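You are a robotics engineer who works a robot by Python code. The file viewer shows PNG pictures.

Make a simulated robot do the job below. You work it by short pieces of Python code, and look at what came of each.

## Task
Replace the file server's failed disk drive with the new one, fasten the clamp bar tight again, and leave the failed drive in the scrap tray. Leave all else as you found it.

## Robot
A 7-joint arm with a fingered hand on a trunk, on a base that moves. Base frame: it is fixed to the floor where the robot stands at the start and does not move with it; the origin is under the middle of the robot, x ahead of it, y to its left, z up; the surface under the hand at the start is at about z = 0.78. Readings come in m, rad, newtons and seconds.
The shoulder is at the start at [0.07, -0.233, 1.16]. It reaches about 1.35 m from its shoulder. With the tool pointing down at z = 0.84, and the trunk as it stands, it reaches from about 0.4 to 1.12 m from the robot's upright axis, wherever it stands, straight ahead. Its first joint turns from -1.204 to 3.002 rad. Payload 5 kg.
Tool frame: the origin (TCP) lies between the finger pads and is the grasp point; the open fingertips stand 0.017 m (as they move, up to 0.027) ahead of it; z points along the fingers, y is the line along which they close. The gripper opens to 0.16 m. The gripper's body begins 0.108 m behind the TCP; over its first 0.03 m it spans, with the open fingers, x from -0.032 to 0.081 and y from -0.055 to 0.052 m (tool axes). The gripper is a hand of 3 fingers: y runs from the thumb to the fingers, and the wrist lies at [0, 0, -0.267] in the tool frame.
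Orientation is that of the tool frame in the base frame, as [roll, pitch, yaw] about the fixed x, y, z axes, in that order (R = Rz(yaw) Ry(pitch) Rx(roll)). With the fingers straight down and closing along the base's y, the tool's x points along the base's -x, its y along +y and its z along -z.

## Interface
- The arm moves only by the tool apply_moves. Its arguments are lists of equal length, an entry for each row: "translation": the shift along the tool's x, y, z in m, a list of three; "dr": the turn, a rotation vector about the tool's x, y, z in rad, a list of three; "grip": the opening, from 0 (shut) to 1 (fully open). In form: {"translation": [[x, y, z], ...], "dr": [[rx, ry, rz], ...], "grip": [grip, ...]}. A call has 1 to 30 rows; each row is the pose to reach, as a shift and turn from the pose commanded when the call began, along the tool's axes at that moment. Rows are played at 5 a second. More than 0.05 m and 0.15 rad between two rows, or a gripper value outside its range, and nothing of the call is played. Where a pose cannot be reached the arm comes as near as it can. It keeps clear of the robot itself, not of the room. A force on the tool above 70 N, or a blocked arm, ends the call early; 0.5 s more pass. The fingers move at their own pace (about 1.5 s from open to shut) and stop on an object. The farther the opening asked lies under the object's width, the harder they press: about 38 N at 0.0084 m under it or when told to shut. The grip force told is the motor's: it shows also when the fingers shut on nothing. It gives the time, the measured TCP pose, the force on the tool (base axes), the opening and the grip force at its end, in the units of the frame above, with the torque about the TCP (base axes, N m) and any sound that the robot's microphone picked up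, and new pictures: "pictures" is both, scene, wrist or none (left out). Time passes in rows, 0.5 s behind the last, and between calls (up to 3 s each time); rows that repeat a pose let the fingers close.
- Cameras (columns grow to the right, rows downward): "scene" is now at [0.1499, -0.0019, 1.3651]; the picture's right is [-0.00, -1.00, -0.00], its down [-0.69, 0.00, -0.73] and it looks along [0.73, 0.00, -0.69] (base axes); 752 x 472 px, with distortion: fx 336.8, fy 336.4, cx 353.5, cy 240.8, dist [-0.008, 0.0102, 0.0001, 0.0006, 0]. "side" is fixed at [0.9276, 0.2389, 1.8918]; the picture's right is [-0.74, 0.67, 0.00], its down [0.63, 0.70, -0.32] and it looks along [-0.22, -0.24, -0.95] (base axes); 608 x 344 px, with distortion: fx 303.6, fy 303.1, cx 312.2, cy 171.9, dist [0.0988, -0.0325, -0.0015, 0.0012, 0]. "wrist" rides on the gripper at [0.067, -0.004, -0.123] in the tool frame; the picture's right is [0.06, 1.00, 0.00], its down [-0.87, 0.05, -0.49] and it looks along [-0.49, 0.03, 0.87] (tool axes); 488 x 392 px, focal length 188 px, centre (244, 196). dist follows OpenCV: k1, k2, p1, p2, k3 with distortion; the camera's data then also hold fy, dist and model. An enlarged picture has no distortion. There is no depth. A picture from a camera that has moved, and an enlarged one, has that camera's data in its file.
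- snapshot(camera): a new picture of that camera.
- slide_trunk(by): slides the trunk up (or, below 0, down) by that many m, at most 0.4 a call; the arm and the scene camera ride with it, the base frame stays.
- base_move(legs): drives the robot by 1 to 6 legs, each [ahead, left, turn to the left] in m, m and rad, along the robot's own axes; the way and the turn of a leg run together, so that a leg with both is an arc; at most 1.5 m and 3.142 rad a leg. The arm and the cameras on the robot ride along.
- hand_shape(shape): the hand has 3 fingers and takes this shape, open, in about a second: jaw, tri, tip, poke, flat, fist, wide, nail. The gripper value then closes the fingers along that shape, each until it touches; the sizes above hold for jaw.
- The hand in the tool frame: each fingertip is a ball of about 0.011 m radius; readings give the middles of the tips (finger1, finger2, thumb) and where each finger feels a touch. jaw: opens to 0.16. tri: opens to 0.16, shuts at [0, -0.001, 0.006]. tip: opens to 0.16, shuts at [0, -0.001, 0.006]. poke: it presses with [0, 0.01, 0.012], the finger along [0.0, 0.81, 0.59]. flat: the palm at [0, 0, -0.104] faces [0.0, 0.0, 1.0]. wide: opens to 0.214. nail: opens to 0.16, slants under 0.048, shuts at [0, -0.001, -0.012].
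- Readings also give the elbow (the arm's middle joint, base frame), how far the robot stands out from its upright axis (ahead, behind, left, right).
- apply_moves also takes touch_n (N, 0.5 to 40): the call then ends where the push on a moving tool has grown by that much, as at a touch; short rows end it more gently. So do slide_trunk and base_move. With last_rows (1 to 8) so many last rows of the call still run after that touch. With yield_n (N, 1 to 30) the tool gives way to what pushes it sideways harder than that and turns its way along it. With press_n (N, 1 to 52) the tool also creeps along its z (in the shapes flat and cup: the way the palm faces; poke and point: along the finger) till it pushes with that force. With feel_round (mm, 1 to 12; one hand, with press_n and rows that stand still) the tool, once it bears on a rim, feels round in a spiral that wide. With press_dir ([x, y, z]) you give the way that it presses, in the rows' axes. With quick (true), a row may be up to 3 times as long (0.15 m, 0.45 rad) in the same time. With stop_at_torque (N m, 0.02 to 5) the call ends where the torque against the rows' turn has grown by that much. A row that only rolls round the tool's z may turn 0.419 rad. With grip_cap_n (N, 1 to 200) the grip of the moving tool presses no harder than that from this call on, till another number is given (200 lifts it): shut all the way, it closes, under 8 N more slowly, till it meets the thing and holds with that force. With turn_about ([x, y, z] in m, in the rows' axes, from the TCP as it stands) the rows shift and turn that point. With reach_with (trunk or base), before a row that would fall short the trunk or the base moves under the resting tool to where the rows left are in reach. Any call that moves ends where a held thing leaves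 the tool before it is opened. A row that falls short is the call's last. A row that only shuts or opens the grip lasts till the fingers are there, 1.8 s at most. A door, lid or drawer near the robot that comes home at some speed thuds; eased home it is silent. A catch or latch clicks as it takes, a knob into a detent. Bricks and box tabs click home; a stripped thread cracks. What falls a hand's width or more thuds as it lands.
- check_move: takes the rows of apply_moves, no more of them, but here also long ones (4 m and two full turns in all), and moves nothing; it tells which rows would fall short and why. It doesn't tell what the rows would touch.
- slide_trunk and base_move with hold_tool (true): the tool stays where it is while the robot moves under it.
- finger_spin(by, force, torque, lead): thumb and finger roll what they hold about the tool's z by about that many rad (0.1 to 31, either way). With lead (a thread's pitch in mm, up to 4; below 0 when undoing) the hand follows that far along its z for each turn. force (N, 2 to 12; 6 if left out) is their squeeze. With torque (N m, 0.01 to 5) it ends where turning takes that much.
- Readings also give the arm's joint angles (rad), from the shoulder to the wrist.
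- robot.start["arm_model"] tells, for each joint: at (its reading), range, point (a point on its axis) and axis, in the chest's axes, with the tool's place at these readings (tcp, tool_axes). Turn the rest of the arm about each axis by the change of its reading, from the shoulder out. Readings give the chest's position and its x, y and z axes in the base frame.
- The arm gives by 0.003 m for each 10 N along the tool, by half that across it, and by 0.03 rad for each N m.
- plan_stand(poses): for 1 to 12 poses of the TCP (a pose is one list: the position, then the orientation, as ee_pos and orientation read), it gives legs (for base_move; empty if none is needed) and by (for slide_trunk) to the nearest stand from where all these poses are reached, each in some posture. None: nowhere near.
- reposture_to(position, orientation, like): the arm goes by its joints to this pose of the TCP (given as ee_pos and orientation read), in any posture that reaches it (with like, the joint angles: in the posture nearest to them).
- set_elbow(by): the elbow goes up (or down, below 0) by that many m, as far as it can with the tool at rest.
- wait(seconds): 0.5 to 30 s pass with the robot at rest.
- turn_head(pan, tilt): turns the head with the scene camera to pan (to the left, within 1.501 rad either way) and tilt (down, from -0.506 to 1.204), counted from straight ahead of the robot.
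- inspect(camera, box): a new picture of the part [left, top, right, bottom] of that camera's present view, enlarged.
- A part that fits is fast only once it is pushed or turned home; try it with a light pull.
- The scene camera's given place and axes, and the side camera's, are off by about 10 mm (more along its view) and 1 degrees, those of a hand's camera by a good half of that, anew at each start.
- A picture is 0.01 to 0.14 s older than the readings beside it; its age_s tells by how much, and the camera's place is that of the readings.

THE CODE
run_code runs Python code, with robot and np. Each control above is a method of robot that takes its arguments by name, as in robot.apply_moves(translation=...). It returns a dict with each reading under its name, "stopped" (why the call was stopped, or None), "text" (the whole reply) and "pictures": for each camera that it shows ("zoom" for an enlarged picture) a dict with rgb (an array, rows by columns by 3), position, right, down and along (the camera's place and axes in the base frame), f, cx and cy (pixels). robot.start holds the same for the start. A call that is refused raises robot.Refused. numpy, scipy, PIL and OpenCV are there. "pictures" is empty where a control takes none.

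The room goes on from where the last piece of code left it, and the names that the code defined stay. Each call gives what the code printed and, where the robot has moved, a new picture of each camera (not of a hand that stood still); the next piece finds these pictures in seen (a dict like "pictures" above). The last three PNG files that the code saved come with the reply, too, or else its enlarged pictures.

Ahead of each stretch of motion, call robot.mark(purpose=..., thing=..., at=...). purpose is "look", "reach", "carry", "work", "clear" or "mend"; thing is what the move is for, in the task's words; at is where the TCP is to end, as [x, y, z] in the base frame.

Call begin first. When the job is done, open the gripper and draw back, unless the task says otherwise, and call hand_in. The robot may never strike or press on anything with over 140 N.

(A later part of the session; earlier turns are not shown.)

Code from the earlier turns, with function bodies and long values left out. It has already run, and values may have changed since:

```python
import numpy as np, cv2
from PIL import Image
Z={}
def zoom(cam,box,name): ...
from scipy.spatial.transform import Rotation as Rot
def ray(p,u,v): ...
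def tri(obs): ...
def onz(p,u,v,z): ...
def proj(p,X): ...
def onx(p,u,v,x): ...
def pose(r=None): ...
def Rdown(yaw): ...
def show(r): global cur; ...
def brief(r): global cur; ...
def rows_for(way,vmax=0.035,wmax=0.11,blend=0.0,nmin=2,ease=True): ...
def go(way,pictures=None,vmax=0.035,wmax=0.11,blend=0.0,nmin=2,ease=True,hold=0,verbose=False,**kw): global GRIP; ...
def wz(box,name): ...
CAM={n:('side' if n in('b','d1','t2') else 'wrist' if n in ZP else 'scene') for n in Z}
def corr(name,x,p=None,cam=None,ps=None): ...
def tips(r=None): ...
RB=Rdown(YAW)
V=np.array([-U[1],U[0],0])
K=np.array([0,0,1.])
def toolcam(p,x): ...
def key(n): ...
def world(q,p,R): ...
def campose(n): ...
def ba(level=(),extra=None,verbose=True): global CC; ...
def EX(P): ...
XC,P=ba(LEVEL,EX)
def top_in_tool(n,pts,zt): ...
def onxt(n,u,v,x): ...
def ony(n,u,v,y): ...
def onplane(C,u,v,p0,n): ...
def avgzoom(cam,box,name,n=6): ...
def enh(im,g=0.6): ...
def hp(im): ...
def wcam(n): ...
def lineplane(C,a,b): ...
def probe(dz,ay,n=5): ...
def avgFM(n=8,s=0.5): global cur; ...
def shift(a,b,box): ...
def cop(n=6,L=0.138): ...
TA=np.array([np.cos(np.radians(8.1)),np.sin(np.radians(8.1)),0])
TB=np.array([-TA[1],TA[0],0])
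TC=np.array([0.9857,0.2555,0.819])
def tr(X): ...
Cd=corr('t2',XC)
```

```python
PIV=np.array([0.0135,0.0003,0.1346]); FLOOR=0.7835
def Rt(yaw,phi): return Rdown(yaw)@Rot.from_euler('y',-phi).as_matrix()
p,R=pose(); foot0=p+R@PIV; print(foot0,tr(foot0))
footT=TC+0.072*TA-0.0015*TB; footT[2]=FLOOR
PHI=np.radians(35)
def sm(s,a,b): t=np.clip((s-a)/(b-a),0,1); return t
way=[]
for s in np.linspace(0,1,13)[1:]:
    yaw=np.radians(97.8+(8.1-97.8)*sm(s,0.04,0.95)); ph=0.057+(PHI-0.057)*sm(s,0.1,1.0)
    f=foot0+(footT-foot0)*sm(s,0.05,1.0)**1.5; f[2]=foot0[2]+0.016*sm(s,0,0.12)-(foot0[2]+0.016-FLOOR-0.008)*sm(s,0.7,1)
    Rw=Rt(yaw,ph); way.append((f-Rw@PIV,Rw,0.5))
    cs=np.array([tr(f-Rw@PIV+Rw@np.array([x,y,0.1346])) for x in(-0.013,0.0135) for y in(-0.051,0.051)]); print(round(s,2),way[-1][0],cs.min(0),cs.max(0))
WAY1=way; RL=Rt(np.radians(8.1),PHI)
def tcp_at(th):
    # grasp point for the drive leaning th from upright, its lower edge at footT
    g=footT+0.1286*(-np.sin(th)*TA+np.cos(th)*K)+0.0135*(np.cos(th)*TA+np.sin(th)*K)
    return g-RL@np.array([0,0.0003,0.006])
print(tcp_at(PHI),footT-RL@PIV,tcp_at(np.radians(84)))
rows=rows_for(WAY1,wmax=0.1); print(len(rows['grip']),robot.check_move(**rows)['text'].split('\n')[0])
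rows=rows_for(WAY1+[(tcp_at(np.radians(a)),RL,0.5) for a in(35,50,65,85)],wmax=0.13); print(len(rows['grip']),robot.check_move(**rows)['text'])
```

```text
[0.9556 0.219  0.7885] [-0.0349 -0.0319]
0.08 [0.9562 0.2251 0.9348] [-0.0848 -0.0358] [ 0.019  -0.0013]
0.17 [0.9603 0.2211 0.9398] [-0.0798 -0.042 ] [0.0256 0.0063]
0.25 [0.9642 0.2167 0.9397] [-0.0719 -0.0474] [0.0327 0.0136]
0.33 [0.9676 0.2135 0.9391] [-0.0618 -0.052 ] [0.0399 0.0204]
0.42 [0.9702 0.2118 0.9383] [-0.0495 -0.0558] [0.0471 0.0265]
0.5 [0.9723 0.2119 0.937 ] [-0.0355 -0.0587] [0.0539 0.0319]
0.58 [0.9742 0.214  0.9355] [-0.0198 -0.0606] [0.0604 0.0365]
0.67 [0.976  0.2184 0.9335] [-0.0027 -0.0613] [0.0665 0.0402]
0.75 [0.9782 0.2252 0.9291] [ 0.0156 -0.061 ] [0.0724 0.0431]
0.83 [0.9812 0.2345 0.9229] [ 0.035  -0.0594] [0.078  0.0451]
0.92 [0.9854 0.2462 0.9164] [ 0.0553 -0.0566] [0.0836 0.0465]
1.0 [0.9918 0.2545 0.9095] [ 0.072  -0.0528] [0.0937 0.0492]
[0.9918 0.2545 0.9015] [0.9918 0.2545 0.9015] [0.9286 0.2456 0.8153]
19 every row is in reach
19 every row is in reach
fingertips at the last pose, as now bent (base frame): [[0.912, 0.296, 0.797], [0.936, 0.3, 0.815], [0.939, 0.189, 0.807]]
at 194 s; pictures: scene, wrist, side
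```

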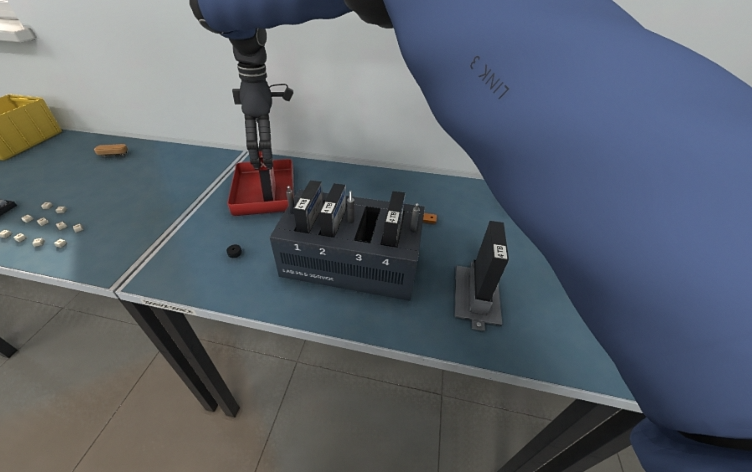

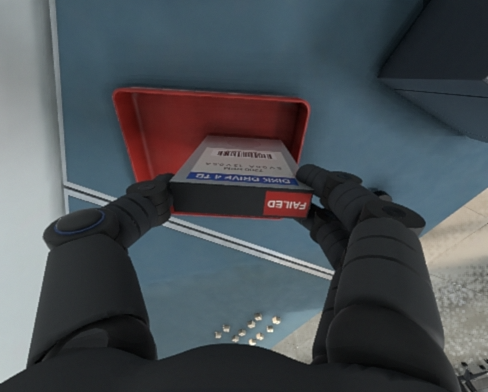

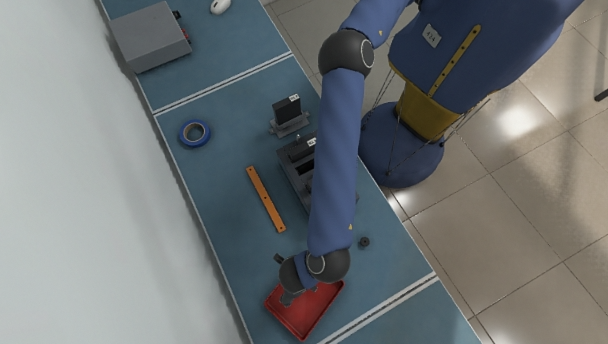

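```python
robot.mark(purpose='carry',thing='failed disk drive',at=[0.929,0.246,0.815])
r=go([(w[0]+[0,0,0.004],w[1],w[2]) for w in WAY1],wmax=0.1,hold=1,pictures='wrist',verbose=True)
p,R=pose(); print('foot',p+R@PIV,tr(p+R@PIV))
zoom('scene',[190,110,350,230],'s23'); zoom('side',[230,235,410,344],'d6')
```

```text
t: 198.8
ee_pos: [0.9904, 0.2542, 0.9106]
orientation: [3.14, 0.609, -2.997]
force: [-0.3, -0.2, -5.2]
moment: [-0.03, 0.22, -0.01]
finger_gap: 0.0873
gripper_force: 32.5
shape: jaw
fingertips: [[0.0149, 0.052, 0.0064], [-0.0153, 0.0521, 0.0056], [0.0002, -0.058, 0.0051]]
touch: [[0.013, 0.051, 0.0043], [-0.0127, 0.051, 0.0043], [0.0, -0.0506, 0.0046]]
joint angles: [1.808, -0.063, -1.84, 1.203, -1.127, -0.236, 1.131]
elbow: [0.6163, -0.161, 1.2826]
joints allow a turn about the tool's z of: [2.094, -4.538]
trunk travel left (down, up): [-0.55, 0.39]
robot x, y, heading: [0.0017, 0.0003, 0.001]
stands out: [1.021, 0.28, 0.34, 0.307]
chest position: [0.0068, 0.0003, 1.1595]
chest axes: [[1.0, 0.0001, -0.0061], [0.0, 1.0, 0.0006], [0.0061, -0.0006, 1.0]]
head pan, tilt: [0.0, 0.754]
foot [1.0556 0.2642 0.7925] [ 0.0704 -0.0012]
s23 1318.9 703.8 513.9 (472, 752, 3)
d6 992.4 279.3 -204.3 (346, 608, 3)
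at 199 s; pictures: scene, wrist, side, s23.png, d6.png
```

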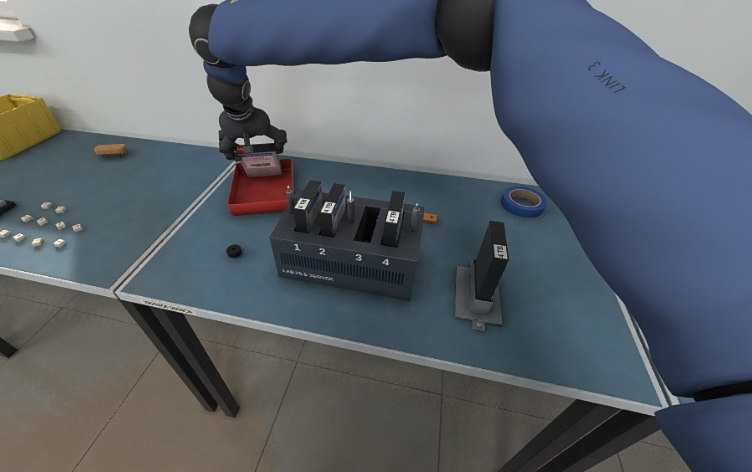

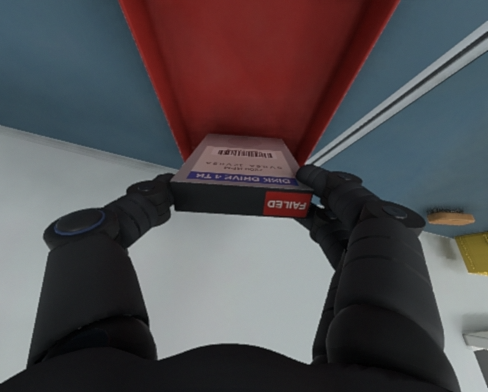

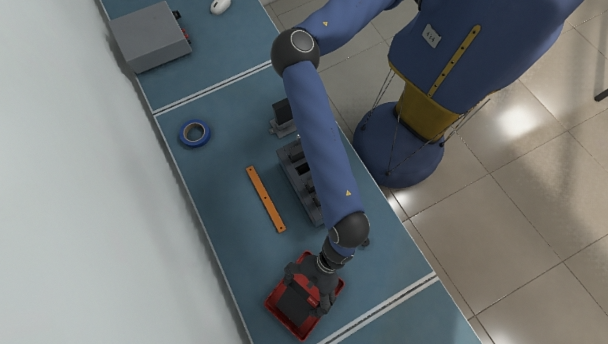

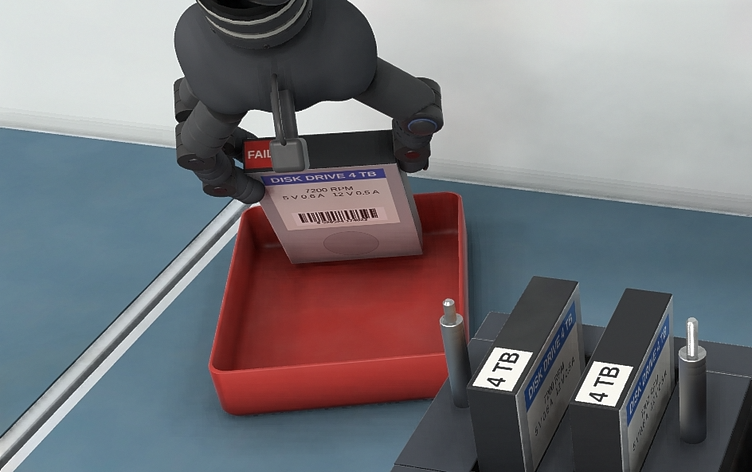

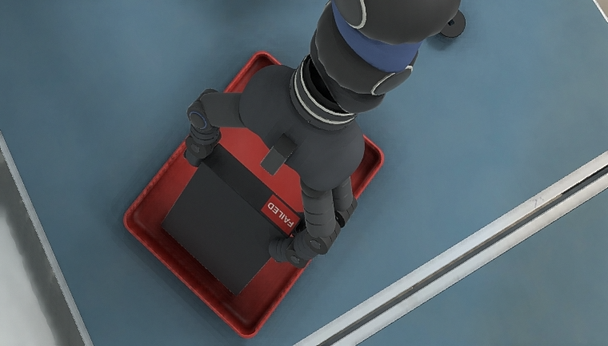

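```python
p,R=pose()
r=go([(p-[0,0,0.016],R,0.5)],vmax=0.002,ease=False,touch_n=3)
p,R=pose(); foot=p+R@PIV; print('foot',foot,tr(foot))
if r['stopped'] and 'force' in r['stopped']:
    footT=foot.copy(); footT[2]-=0.0005; RL=R
    way=[(tcp_at(np.radians(a))-0.001*TA*(a-35)/15,RL,0.5) for a in(38,42,46,50)]
    r=go(way,vmax=0.005,ease=False,grip_cap_n=12,touch_n=16,pictures='wrist',verbose=True)
    zoom('scene',[190,110,350,230],'s24'); zoom('side',[230,235,410,344],'d7')
```

```text
t 200.6 pos [0.9912, 0.254, 0.9031] ori [-3.139, 0.614, -2.997] F [-1.0, -0.3, -3.6] M [-0.06, 0.09, -0.03] gap 0.0873 gf 32.4 stop stopped in row 7: the force on the tool changed by as much as was asked; the commanded pose now lies on the row's line, as far along as the tool got
foot [1.057  0.2635 0.7853] [ 0.0717 -0.0021]
t: 202.4
ee_pos: [0.9636, 0.2498, 0.8847]
orientation: [3.131, 0.621, -3.003]
force: [-2.1, -0.3, -0.4]
moment: [0.25, -0.08, 0.02]
finger_gap: 0.0903
gripper_force: 12.4
shape: jaw
fingertips: [[0.0145, 0.0571, 0.0074], [-0.0156, 0.0502, 0.0061], [-0.0004, -0.0607, 0.0051]]
touch: [[0.015, 0.0485, 0.0068], [-0.0078, 0.0498, 0.0122], [0.0008, -0.0515, 0.0051]]
joint angles: [1.794, -0.037, -1.85, 1.304, -1.119, -0.291, 1.197]
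elbow: [0.6188, -0.1771, 1.2717]
joints allow a turn about the tool's z of: [2.094, -4.538]
trunk travel left (down, up): [-0.548, 0.392]
robot x, y, heading: [0.0017, 0.0003, 0.001]
stands out: [0.994, 0.28, 0.335, 0.306]
chest position: [0.0071, -0.0007, 1.1556]
chest axes: [[1.0, 0.0, -0.0054], [0.0, 1.0, 0.001], [0.0054, -0.001, 1.0]]
head pan, tilt: [0.0, 0.754]
s24 1318.9 703.8 513.9 (472, 752, 3)
d7 992.4 279.3 -204.3 (346, 608, 3)
at 202 s; pictures: scene, wrist, side, s24.png, d7.png
```

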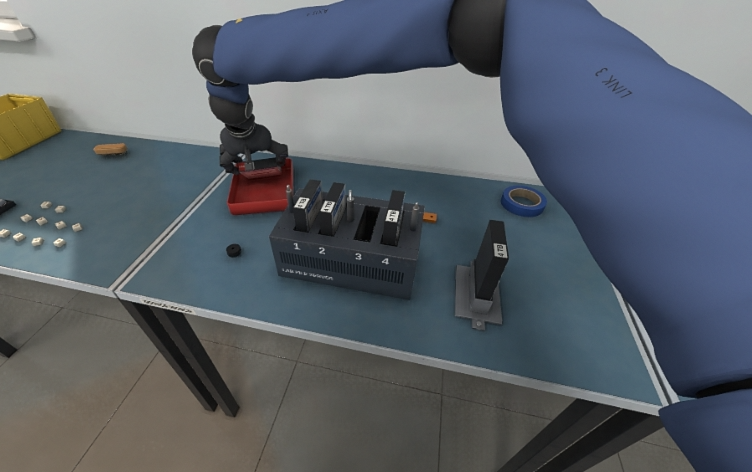

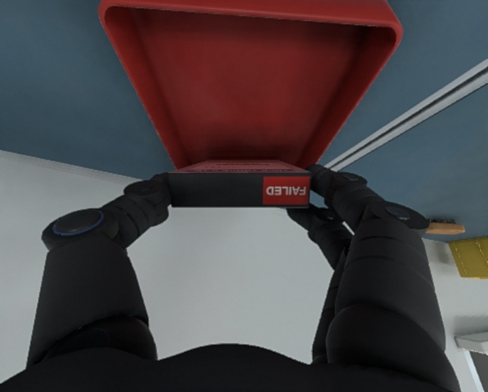

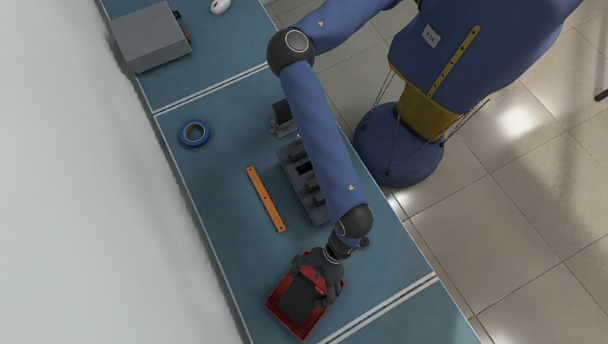

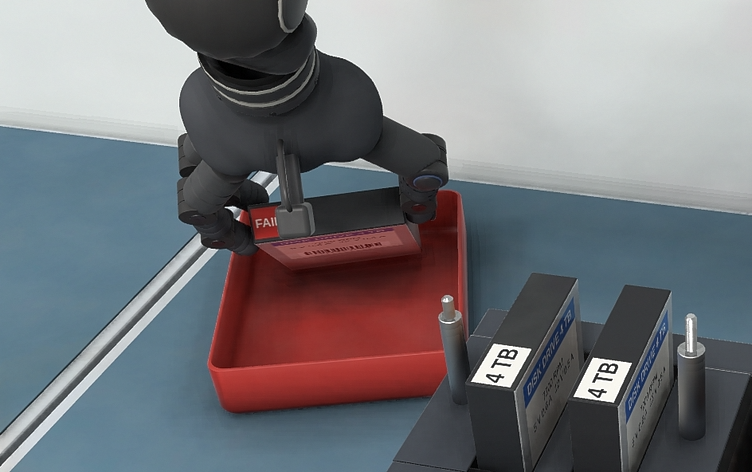

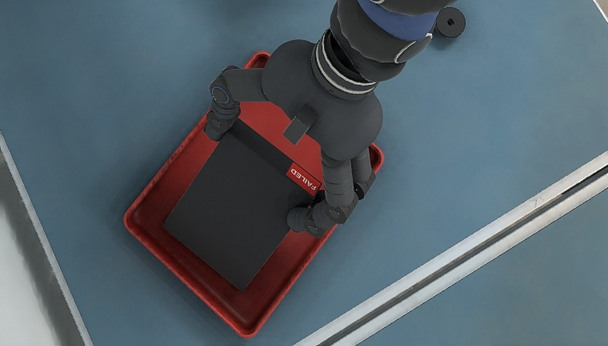

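```python
way=[]
for a in(55,60,65,70,75,80,84):
    RL=Rt(np.radians(8.1),np.radians(35.5+6.5*(a-50)/34))
    way.append((tcp_at(np.radians(a))-0.0015*TA+0.002*K*(a-50)/34,RL,0.5))
print(way[-1][0],tr(way[-1][0]))
r=go(way,vmax=0.005,ease=False,touch_n=10,pictures='wrist',verbose=True)
zoom('scene',[190,130,315,230],'s25'); zoom('side',[230,235,410,344],'d8')
```

```text
[0.9264 0.2446 0.8181] [-0.0603 -0.0024]
t: 206.1
ee_pos: [0.9247, 0.2452, 0.8182]
orientation: [-3.141, 0.734, -2.997]
force: [-0.3, 0.1, -2.3]
moment: [0.22, -0.1, 0.03]
finger_gap: 0.0904
gripper_force: 12.0
shape: jaw
fingertips: [[0.0145, 0.0571, 0.0074], [-0.0156, 0.0502, 0.0061], [-0.0004, -0.0607, 0.0051]]
touch: [[0.0143, 0.0488, 0.0075], [-0.0124, 0.05, 0.0155], [0.0008, -0.0518, 0.0044]]
joint angles: [1.745, -0.019, -1.922, 1.464, -1.066, -0.51, 1.318]
elbow: [0.6231, -0.1843, 1.2406]
joints allow a turn about the tool's z of: [2.094, -4.712]
trunk travel left (down, up): [-0.548, 0.392]
robot x, y, heading: [0.0017, 0.0003, 0.001]
stands out: [0.957, 0.28, 0.33, 0.309]
chest position: [0.0057, -0.0011, 1.1562]
chest axes: [[1.0, 0.0002, -0.0055], [-0.0002, 1.0, 0.001], [0.0055, -0.001, 1.0]]
head pan, tilt: [0.0, 0.754]
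s25 1582.2 851.4 522.3 (472, 752, 3)
d8 992.4 279.3 -204.3 (346, 608, 3)
at 206 s; pictures: scene, wrist, side, s25.png, d8.png
```

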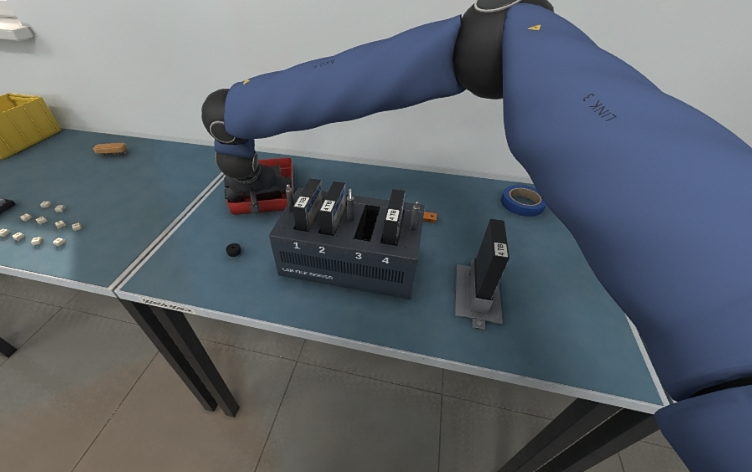

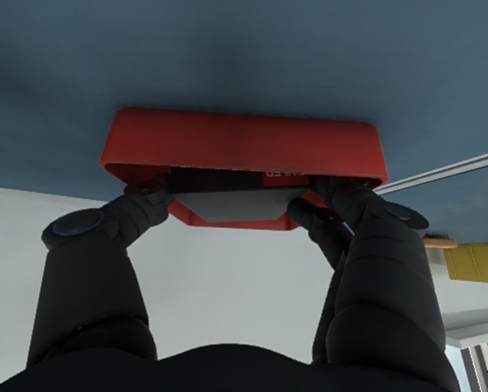

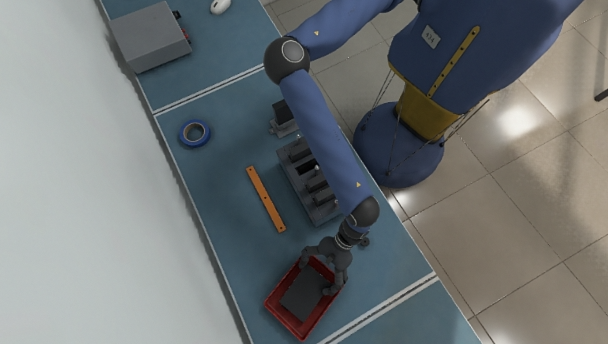

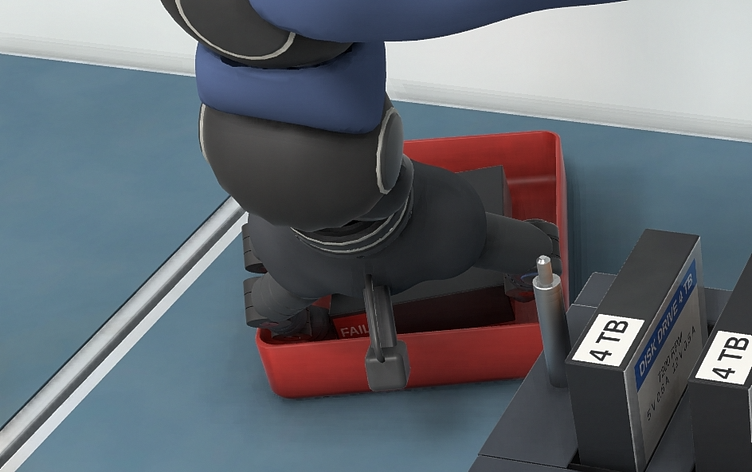

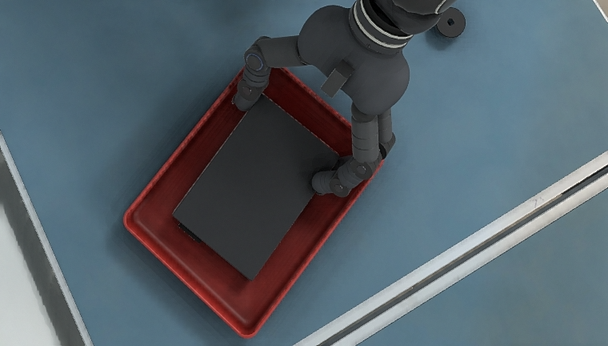

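```python
robot.mark(purpose='clear',thing='failed disk drive',at=[0.89,0.24,0.92])
r=show(robot.apply_moves(translation=[[0,0,0]]*5,dr=[[0,0,0]]*5,grip=[0.585,0.61,0.64,0.66,0.66],pictures='wrist')); GRIP=0.66
zoom('side',[250,245,360,344],'d9'); zoom('scene',[440,205,540,340],'s26'); zoom('side',[255,85,330,145],'d10')
```

```text
t: 208.9
ee_pos: [0.9253, 0.2452, 0.8195]
orientation: [3.138, 0.742, -3.003]
force: [0.4, -0.9, 0.0]
mean force: [0.24, -0.25, -0.68]
moment: [-0.01, 0.01, 0.01]
finger_gap: 0.1042
gripper_force: 0.0
shape: jaw
fingertips: [[0.0153, 0.0616, 0.0058], [-0.015, 0.0622, 0.0072], [0.0, -0.0646, 0.0062]]
touch: [[0.0168, 0.0839, -0.0152], -, -]
joint angles: [1.745, -0.019, -1.92, 1.47, -1.066, -0.52, 1.325]
elbow: [0.6248, -0.1868, 1.2396]
joints allow a turn about the tool's z of: [2.094, -4.712]
trunk travel left (down, up): [-0.545, 0.395]
robot x, y, heading: [0.0017, 0.0003, 0.001]
stands out: [0.957, 0.28, 0.333, 0.31]
chest position: [0.0056, -0.0011, 1.1562]
chest axes: [[1.0, -0.0001, -0.0053], [0.0001, 1.0, 0.001], [0.0053, -0.001, 1.0]]
head pan, tilt: [0.0, 0.754]
d9 1097.5 329.7 -262.7 (346, 608, 3)
s26 1174.2 -100.1 125.0 (472, 752, 3)
d10 1764.5 417.8 501.2 (346, 608, 3)
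at 209 s; pictures: scene, wrist, side, d9.png, s26.png, d10.png
```

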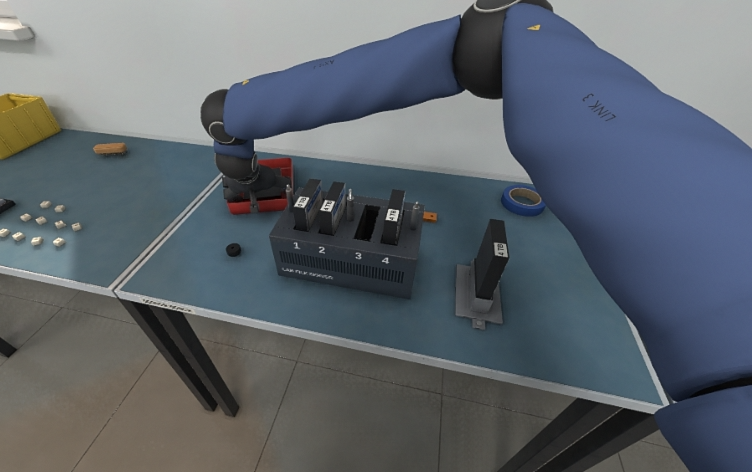

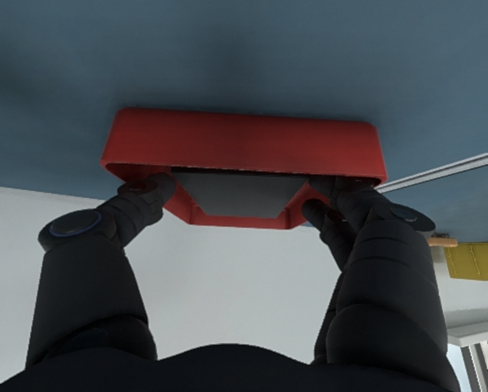

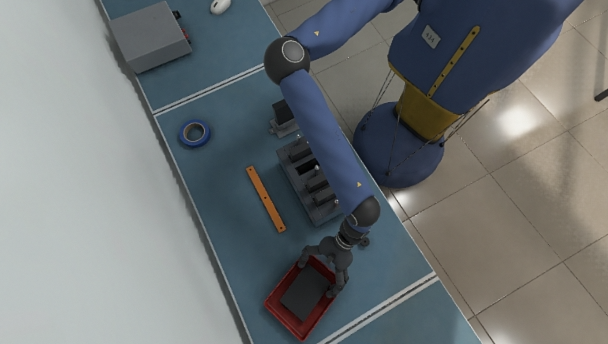

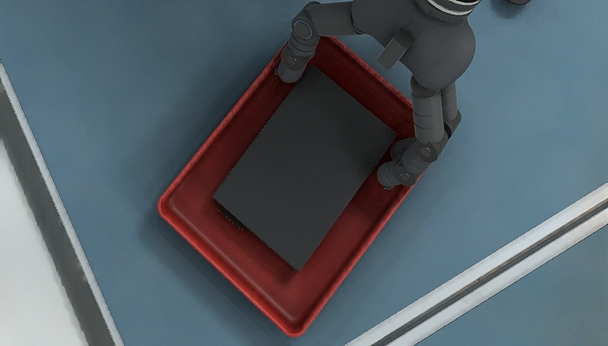

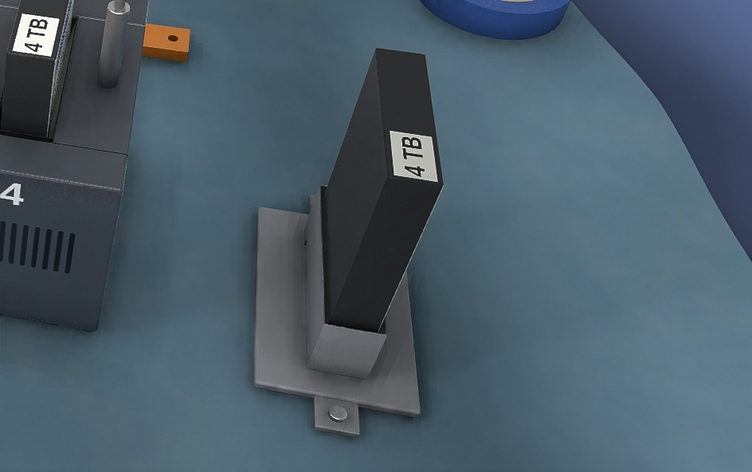

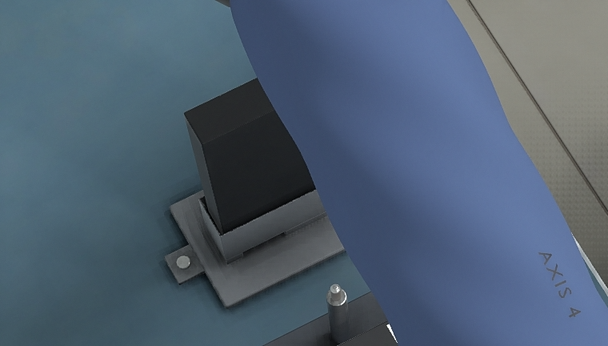

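```python
ND=np.mean([P[k] for k in('newFL','newFR','newBL','newBR')],0); print(ND)
robot.mark(purpose='reach',thing='new disk drive',at=[ND[0],ND[1],0.9275])
p,R=pose(); RN=Rdown(np.radians(90-13.6))
way=[(p+0.085*K-0.003*TB,R,0.66),([0.88,0.18,1.05],Rt(np.radians(25),np.radians(20)),0.72),([0.70,-0.10,1.08],Rt(np.radians(62),0),0.8),([ND[0],ND[1],1.045],RN,0.8),([ND[0],ND[1],0.985],RN,0.8)]
rows=rows_for(way,blend=1.0,vmax=0.04,wmax=0.12); c=robot.check_move(**rows); print(len(rows['grip']),c['text'])
if 'every row' in c['text']:
    r=go(way,blend=1.0,vmax=0.04,wmax=0.12,hold=1,pictures='wrist',verbose=True)
    wz([150,90,340,242],'w43'); zoom('scene',[200,140,330,225],'s27')
```

```text
[ 0.6055 -0.2643  0.9398]
23 every row is in reach
fingertips at the last pose, as now bent (base frame): [[0.544, -0.261, 0.99], [0.551, -0.232, 0.988], [0.671, -0.277, 0.989]]
t: 214.5
ee_pos: [0.6095, -0.2614, 0.9933]
orientation: [3.129, -0.018, -1.81]
force: [-0.2, -0.5, 0.2]
moment: [0.0, -0.02, 0.01]
finger_gap: 0.1276
gripper_force: 0.0
shape: jaw
fingertips: [[0.0154, 0.0742, 0.0072], [-0.0152, 0.0743, 0.0069], [-0.0002, -0.0771, 0.0052]]
joint angles: [2.409, 0.764, -2.21, 2.182, -1.257, 0.471, -0.037]
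elbow: [0.3735, -0.6003, 1.4589]
joints allow a turn about the tool's z of: [2.967, -2.967]
trunk travel left (down, up): [-0.545, 0.395]
robot x, y, heading: [0.0017, 0.0003, 0.001]
stands out: [0.708, 0.28, 0.28, 0.703]
chest position: [0.0042, -0.0039, 1.1559]
chest axes: [[1.0, 0.0, -0.0036], [0.0, 1.0, 0.0042], [0.0036, -0.0042, 1.0]]
head pan, tilt: [0.0, 0.754]
w43 482.5 241.4 273.1 (392, 488, 3)
s27 1862.3 866.3 559.1 (472, 752, 3)
at 215 s; pictures: scene, wrist, side, w43.png, s27.png
```

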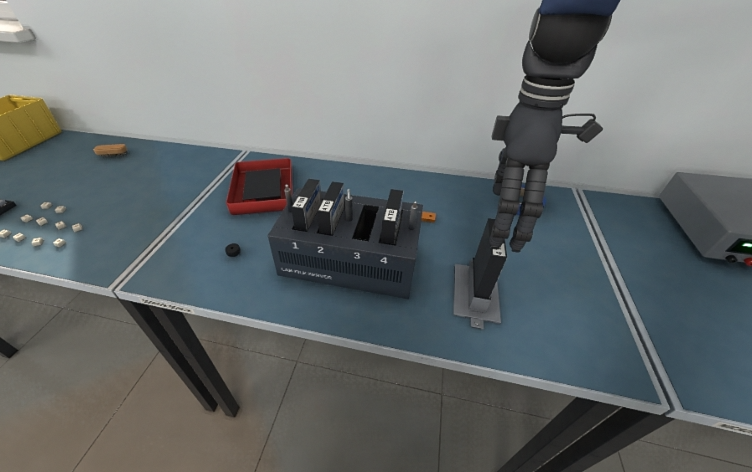

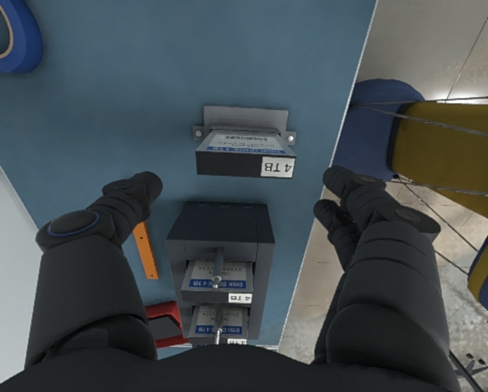

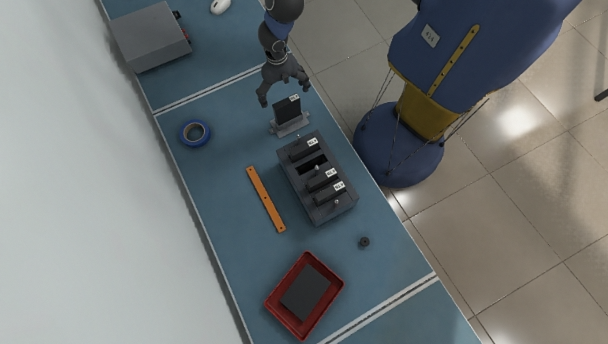

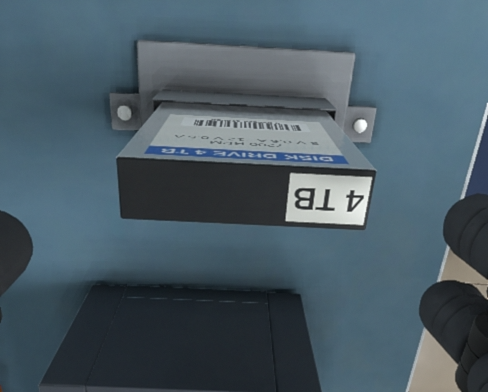

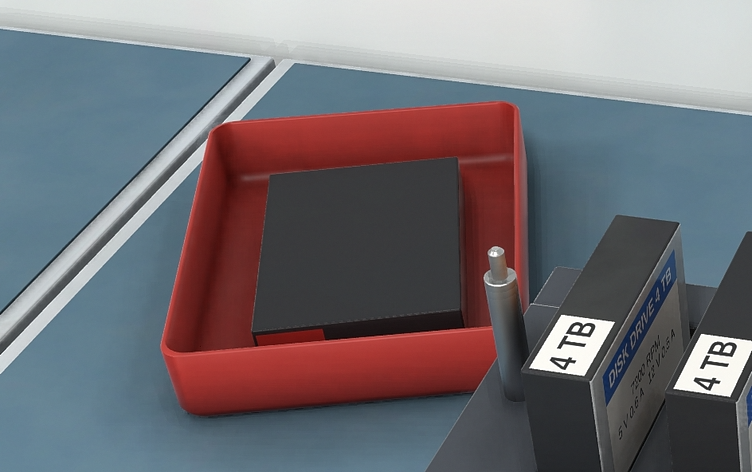

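```python
CAM['w43']='wrist'; Cw=wcam('w43')
for z in (0.937,0.9398,0.942):
    Q=np.array([onz(Cw,u,v,z) for u,v in [(117,157),(376,170),(366,229),(121,217)]]); L=((Q[0]-Q[1])+(Q[3]-Q[2]))/2; W=((Q[2]-Q[1])+(Q[3]-Q[0]))/2
    print(z,Q.mean(0),np.linalg.norm(L),np.linalg.norm(W),np.degrees(np.arctan2(L[1],L[0])))
print('screws',onz(Cw,124,112,0.786),onz(Cw,361,126,0.786),P['screwF'])
```

```text
0.937 [ 0.6056 -0.2656  0.937 ] 0.10164982509189995 0.025047828323433715 -13.271846830863979
0.9398 [ 0.6054 -0.2665  0.9398] 0.1001210131062888 0.024671109326428315 -13.271846830863964
0.942 [ 0.6053 -0.2673  0.942 ] 0.09891980368902281 0.024375115828781182 -13.27184683086397
screws [ 0.6834 -0.2852  0.786 ] [ 0.527  -0.2475  0.786 ] [ 0.5282 -0.2464  0.787 ]
at 215 s; pictures: none, as the robot has not moved
```

```python
r=go([([0.6057,-0.2655,0.965],RB,0.77),([0.6057,-0.2655,0.926],RB,0.74)],vmax=0.012,blend=0.5,hold=1,pictures='wrist')
wz([140,120,350,288],'w44')
```

```text
t 216.5 pos [0.6033, -0.2655, 0.928] ori [3.141, 0.004, -1.801] F [-0.3, 0.6, 0.0] M [-0.02, -0.01, -0.03] gap 0.1184 gf 0.1 stop None
w44 436.5 241.7 177.4 (392, 488, 3)
at 216 s; pictures: scene, wrist, side, w44.png
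```

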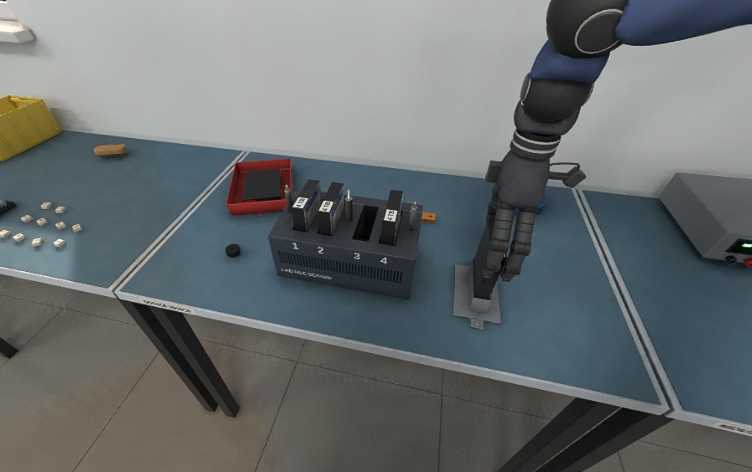

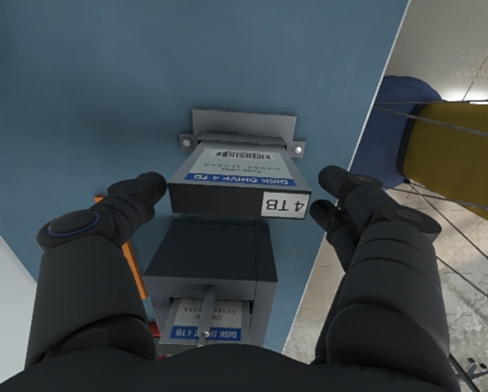

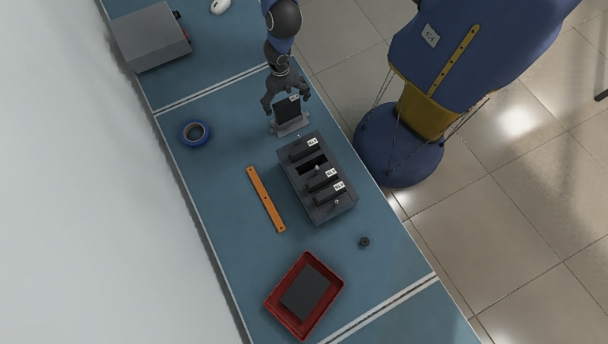

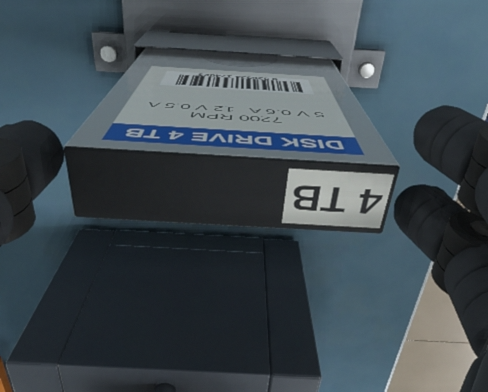

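```python
top_in_tool('w44',[(63,146),(399,166),(383,233),(74,216)],-0.0124)
r=show(robot.apply_moves(translation=[[-0.0004,-0.0012,0]]*4,dr=[[0,0,0]]*4,grip=[0.5]*4,grip_cap_n=200,pictures='wrist')); GRIP=0.5
NGRIP=pose(); wz([140,120,350,288],'w45')
if r['gripper_force']>25 and not r['stopped']:
    robot.mark(purpose='carry',thing='new disk drive',at=[0.6915,-0.0353,0.9453])
    p,R=pose()
    r=go([(p+[0,0,0.045],R,0.5)],vmax=0.005,ease=False,touch_n=30,pictures='wrist',verbose=True)
    wz([140,100,350,268],'w46')
```

```text
centre [-0.0005 -0.0011 -0.0124] len 0.10094853601250045 wid 0.02506793509270213 skew(rad, about tool z) 0.00032316514201623003
t: 217.7
ee_pos: [0.6061, -0.264, 0.927]
orientation: [3.135, 0.007, -1.803]
force: [1.5, -0.6, -0.3]
mean force: [-0.26, 0.34, -0.07]
moment: [0.15, 0.06, -0.05]
finger_gap: 0.088
gripper_force: 37.9
shape: jaw
fingertips: [[0.0146, 0.0527, 0.0062], [-0.0147, 0.0517, 0.0064], [-0.0001, -0.0579, 0.0056]]
touch: [[0.0126, 0.0511, 0.0043], [-0.0129, 0.0518, 0.0048], [0.0009, -0.0498, 0.0048]]
joint angles: [2.327, 0.796, -2.25, 2.225, -1.183, 0.342, -0.019]
elbow: [0.3882, -0.6145, 1.4205]
joints allow a turn about the tool's z of: [2.967, -2.967]
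trunk travel left (down, up): [-0.545, 0.395]
robot x, y, heading: [0.0017, 0.0003, 0.001]
stands out: [0.7, 0.28, 0.28, 0.717]
chest position: [0.0042, -0.0056, 1.1554]
chest axes: [[1.0, 0.0001, -0.0039], [0.0, 1.0, 0.0044], [0.0039, -0.0044, 1.0]]
head pan, tilt: [0.0, 0.754]
w45 436.5 241.7 177.4 (392, 488, 3)
t: 220.2
ee_pos: [0.6067, -0.2649, 0.9723]
orientation: [3.139, 0.006, -1.801]
force: [-0.3, 0.1, -5.1]
moment: [0.03, 0.02, -0.02]
finger_gap: 0.0876
gripper_force: 34.0
shape: jaw
fingertips: [[0.0147, 0.0519, 0.0063], [-0.0147, 0.0517, 0.0064], [-0.0001, -0.0579, 0.0056]]
touch: [[0.0129, 0.0503, 0.0045], [-0.013, 0.0509, 0.0047], [0.0, -0.0501, 0.0051]]
joint angles: [2.382, 0.798, -2.211, 2.211, -1.234, 0.419, -0.033]
elbow: [0.3697, -0.6138, 1.4401]
joints allow a turn about the tool's z of: [2.967, -2.967]
trunk travel left (down, up): [-0.545, 0.395]
robot x, y, heading: [0.0017, 0.0003, 0.001]
stands out: [0.701, 0.28, 0.28, 0.717]
chest position: [0.0043, -0.0056, 1.1554]
chest axes: [[1.0, 0.0, -0.0039], [0.0, 1.0, 0.0045], [0.0039, -0.0045, 1.0]]
head pan, tilt: [0.0, 0.754]
w46 436.5 241.7 223.9 (392, 488, 3)
at 220 s; pictures: scene, wrist, side, w45.png, w46.png
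```

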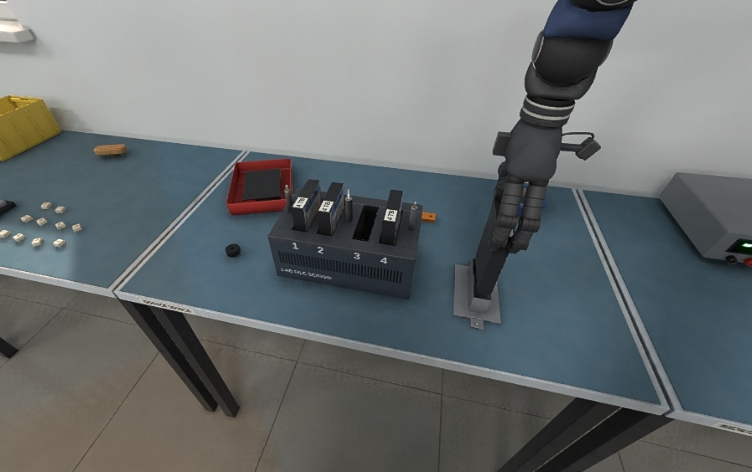

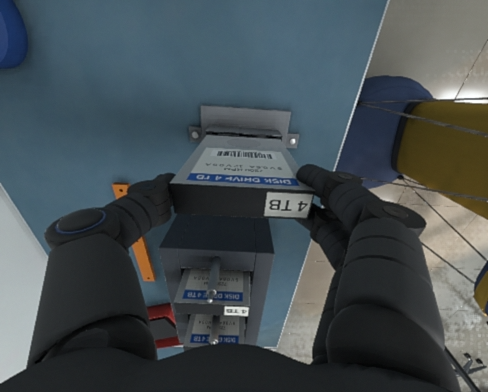

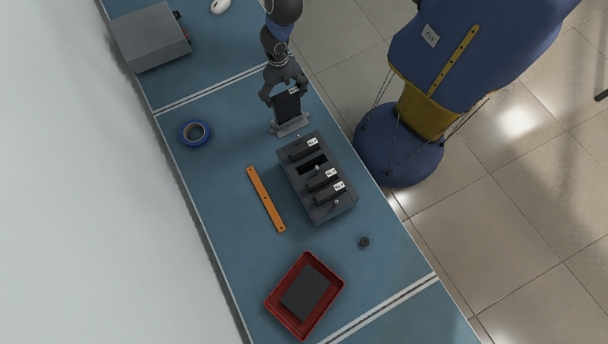

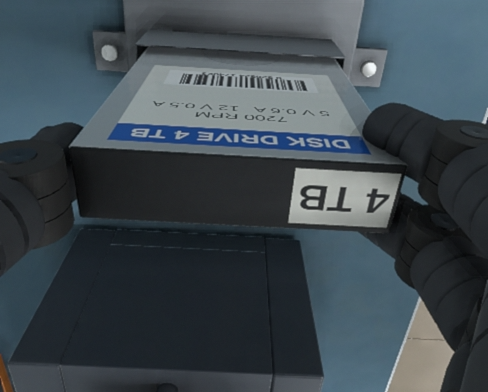

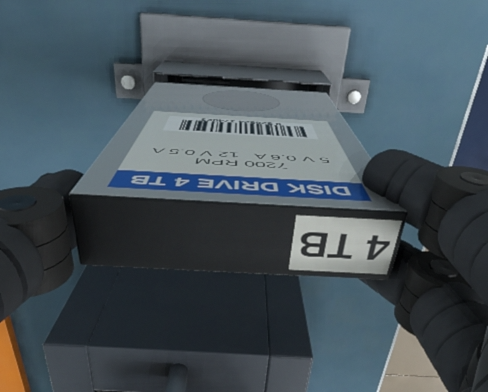

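```python
for nm,b in [('bottom L',(140,75,180,110)),('bottom R',(305,85,345,120)),('barcode',(170,112,320,142)),('band',(110,165,360,203))]: print(nm,shift(Z['w35']['rgb'],Z['w46']['rgb'],b))
C=toolcam(Z['w46'],XC); print(onz(C,153,84,0.1335),onz(C,329,94,0.1335)); top_in_tool('w46',[(69,194),(407,213),(389,280),(77,263)],-0.0135)
SLOT=np.array([0.6918,-0.0354])
p,R=pose()
way=[(np.array([p[0]+0.004,p[1]+0.015,1.135]),RB,0.5),([0.655,-0.135,1.142],RB,0.5),([SLOT[0],SLOT[1],1.135],RB,0.5),([SLOT[0],SLOT[1],1.074],RB,0.5)]
rows=rows_for(way,blend=0.6,vmax=0.028); c=robot.check_move(**rows); print(len(rows['grip']),c['text'])
pp=np.array([p+R@np.array(t) for t in rows['translation']]); print(np.c_[(pp-[0.7,0,0])@V,pp[:,2]-0.142].T)
```

```text
bottom L (np.float64(-1.24), np.float64(-1.68), 0.938)
bottom R (np.float64(0.71), np.float64(-1.34), 0.828)
barcode (np.float64(-0.09), np.float64(-0.6), 0.915)
band (np.float64(1.72), np.float64(2.04), 0.922)
[ 0.0133 -0.052   0.1335] [0.0141 0.0517 0.1335]
centre [ 0.      0.0007 -0.0135] len 0.10088245266843653 wid 0.02473625991266674 skew(rad, about tool z) -0.0018144191954961404
19 every row is in reach
fingertips at the last pose, as now bent (base frame): [[0.637, -0.038, 1.067], [0.643, -0.008, 1.067], [0.747, -0.048, 1.068]]
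[[-0.2786 -0.2767 -0.2742 -0.2716 -0.2691 -0.2665 -0.2615 -0.2404 -0.214
  -0.1875 -0.1611 -0.1347 -0.1082 -0.0818 -0.0553 -0.0376 -0.0363 -0.0363
  -0.0363]
 [ 0.8369  0.8569  0.8835  0.9101  0.9367  0.9633  0.9872  0.9943  0.9959
   0.9974  0.9989  0.9994  0.9978  0.996   0.9943  0.9842  0.9587  0.9387
   0.932 ]]
at 220 s; pictures: scene, wrist, side
```

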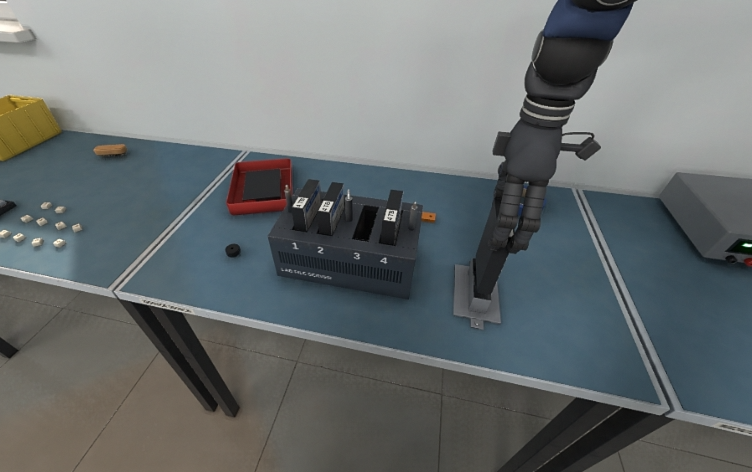

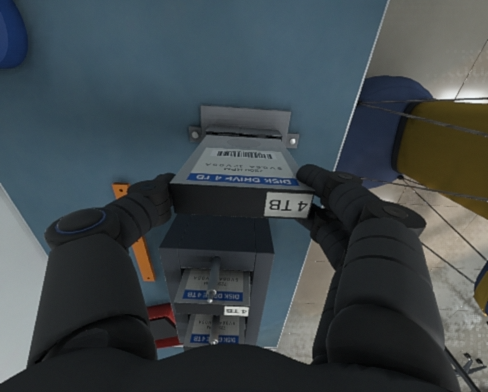

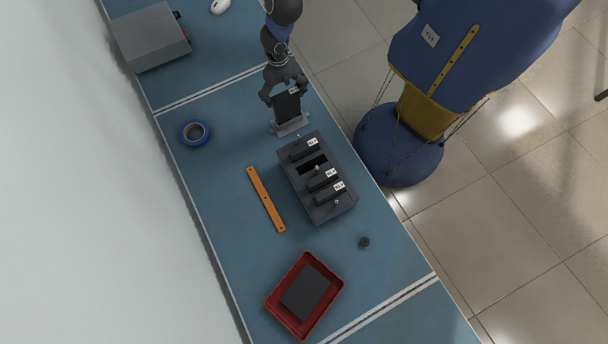

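```python
RI=RB@Rot.from_euler('y',-0.007).as_matrix()
way=[(w[0],RI,0.5) for w in way]
r=go(way,blend=0.6,vmax=0.028,hold=2,pictures='wrist',verbose=True)
avgzoom('wrist',[140,100,350,268],'w47',2); avgzoom('scene',[290,120,440,260],'s28',2)
Image.fromarray(np.hstack([Z['w35']['rgb'],Z['w47']['rgb']])).save('e1.png')
Image.fromarray(np.hstack([Z['s16']['rgb'][:,250:550],Z['s28']['rgb'][:,250:550]])).resize((1200,944),Image.LANCZOS).save('e2.png')
```

```text
t: 224.6
ee_pos: [0.6909, -0.0358, 1.0731]
orientation: [-3.136, 0.003, -1.803]
force: [0.0, 1.0, -6.2]
mean force: [0.02, -0.07, -6.27]
moment: [-0.03, 0.01, 0.0]
finger_gap: 0.0876
gripper_force: 33.6
shape: jaw
fingertips: [[0.0147, 0.0519, 0.0063], [-0.0147, 0.0517, 0.0064], [-0.0001, -0.0579, 0.0056]]
touch: [[0.0134, 0.0506, 0.0039], [-0.0124, 0.0513, 0.0052], [0.0002, -0.05, 0.0056]]
joint angles: [2.36, 0.367, -2.054, 1.883, -1.185, 0.634, 0.124]
elbow: [0.4604, -0.4031, 1.5222]
joints allow a turn about the tool's z of: [2.793, -3.316]
trunk travel left (down, up): [-0.545, 0.395]
robot x, y, heading: [0.0017, 0.0003, 0.001]
stands out: [0.785, 0.28, 0.28, 0.496]
chest position: [0.0048, -0.0035, 1.1554]
chest axes: [[1.0, 0.0001, -0.0046], [-0.0001, 1.0, 0.0028], [0.0046, -0.0028, 1.0]]
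head pan, tilt: [0.0, 0.754]
at 225 s; pictures: scene, wrist, side, e1.png, e2.png
```

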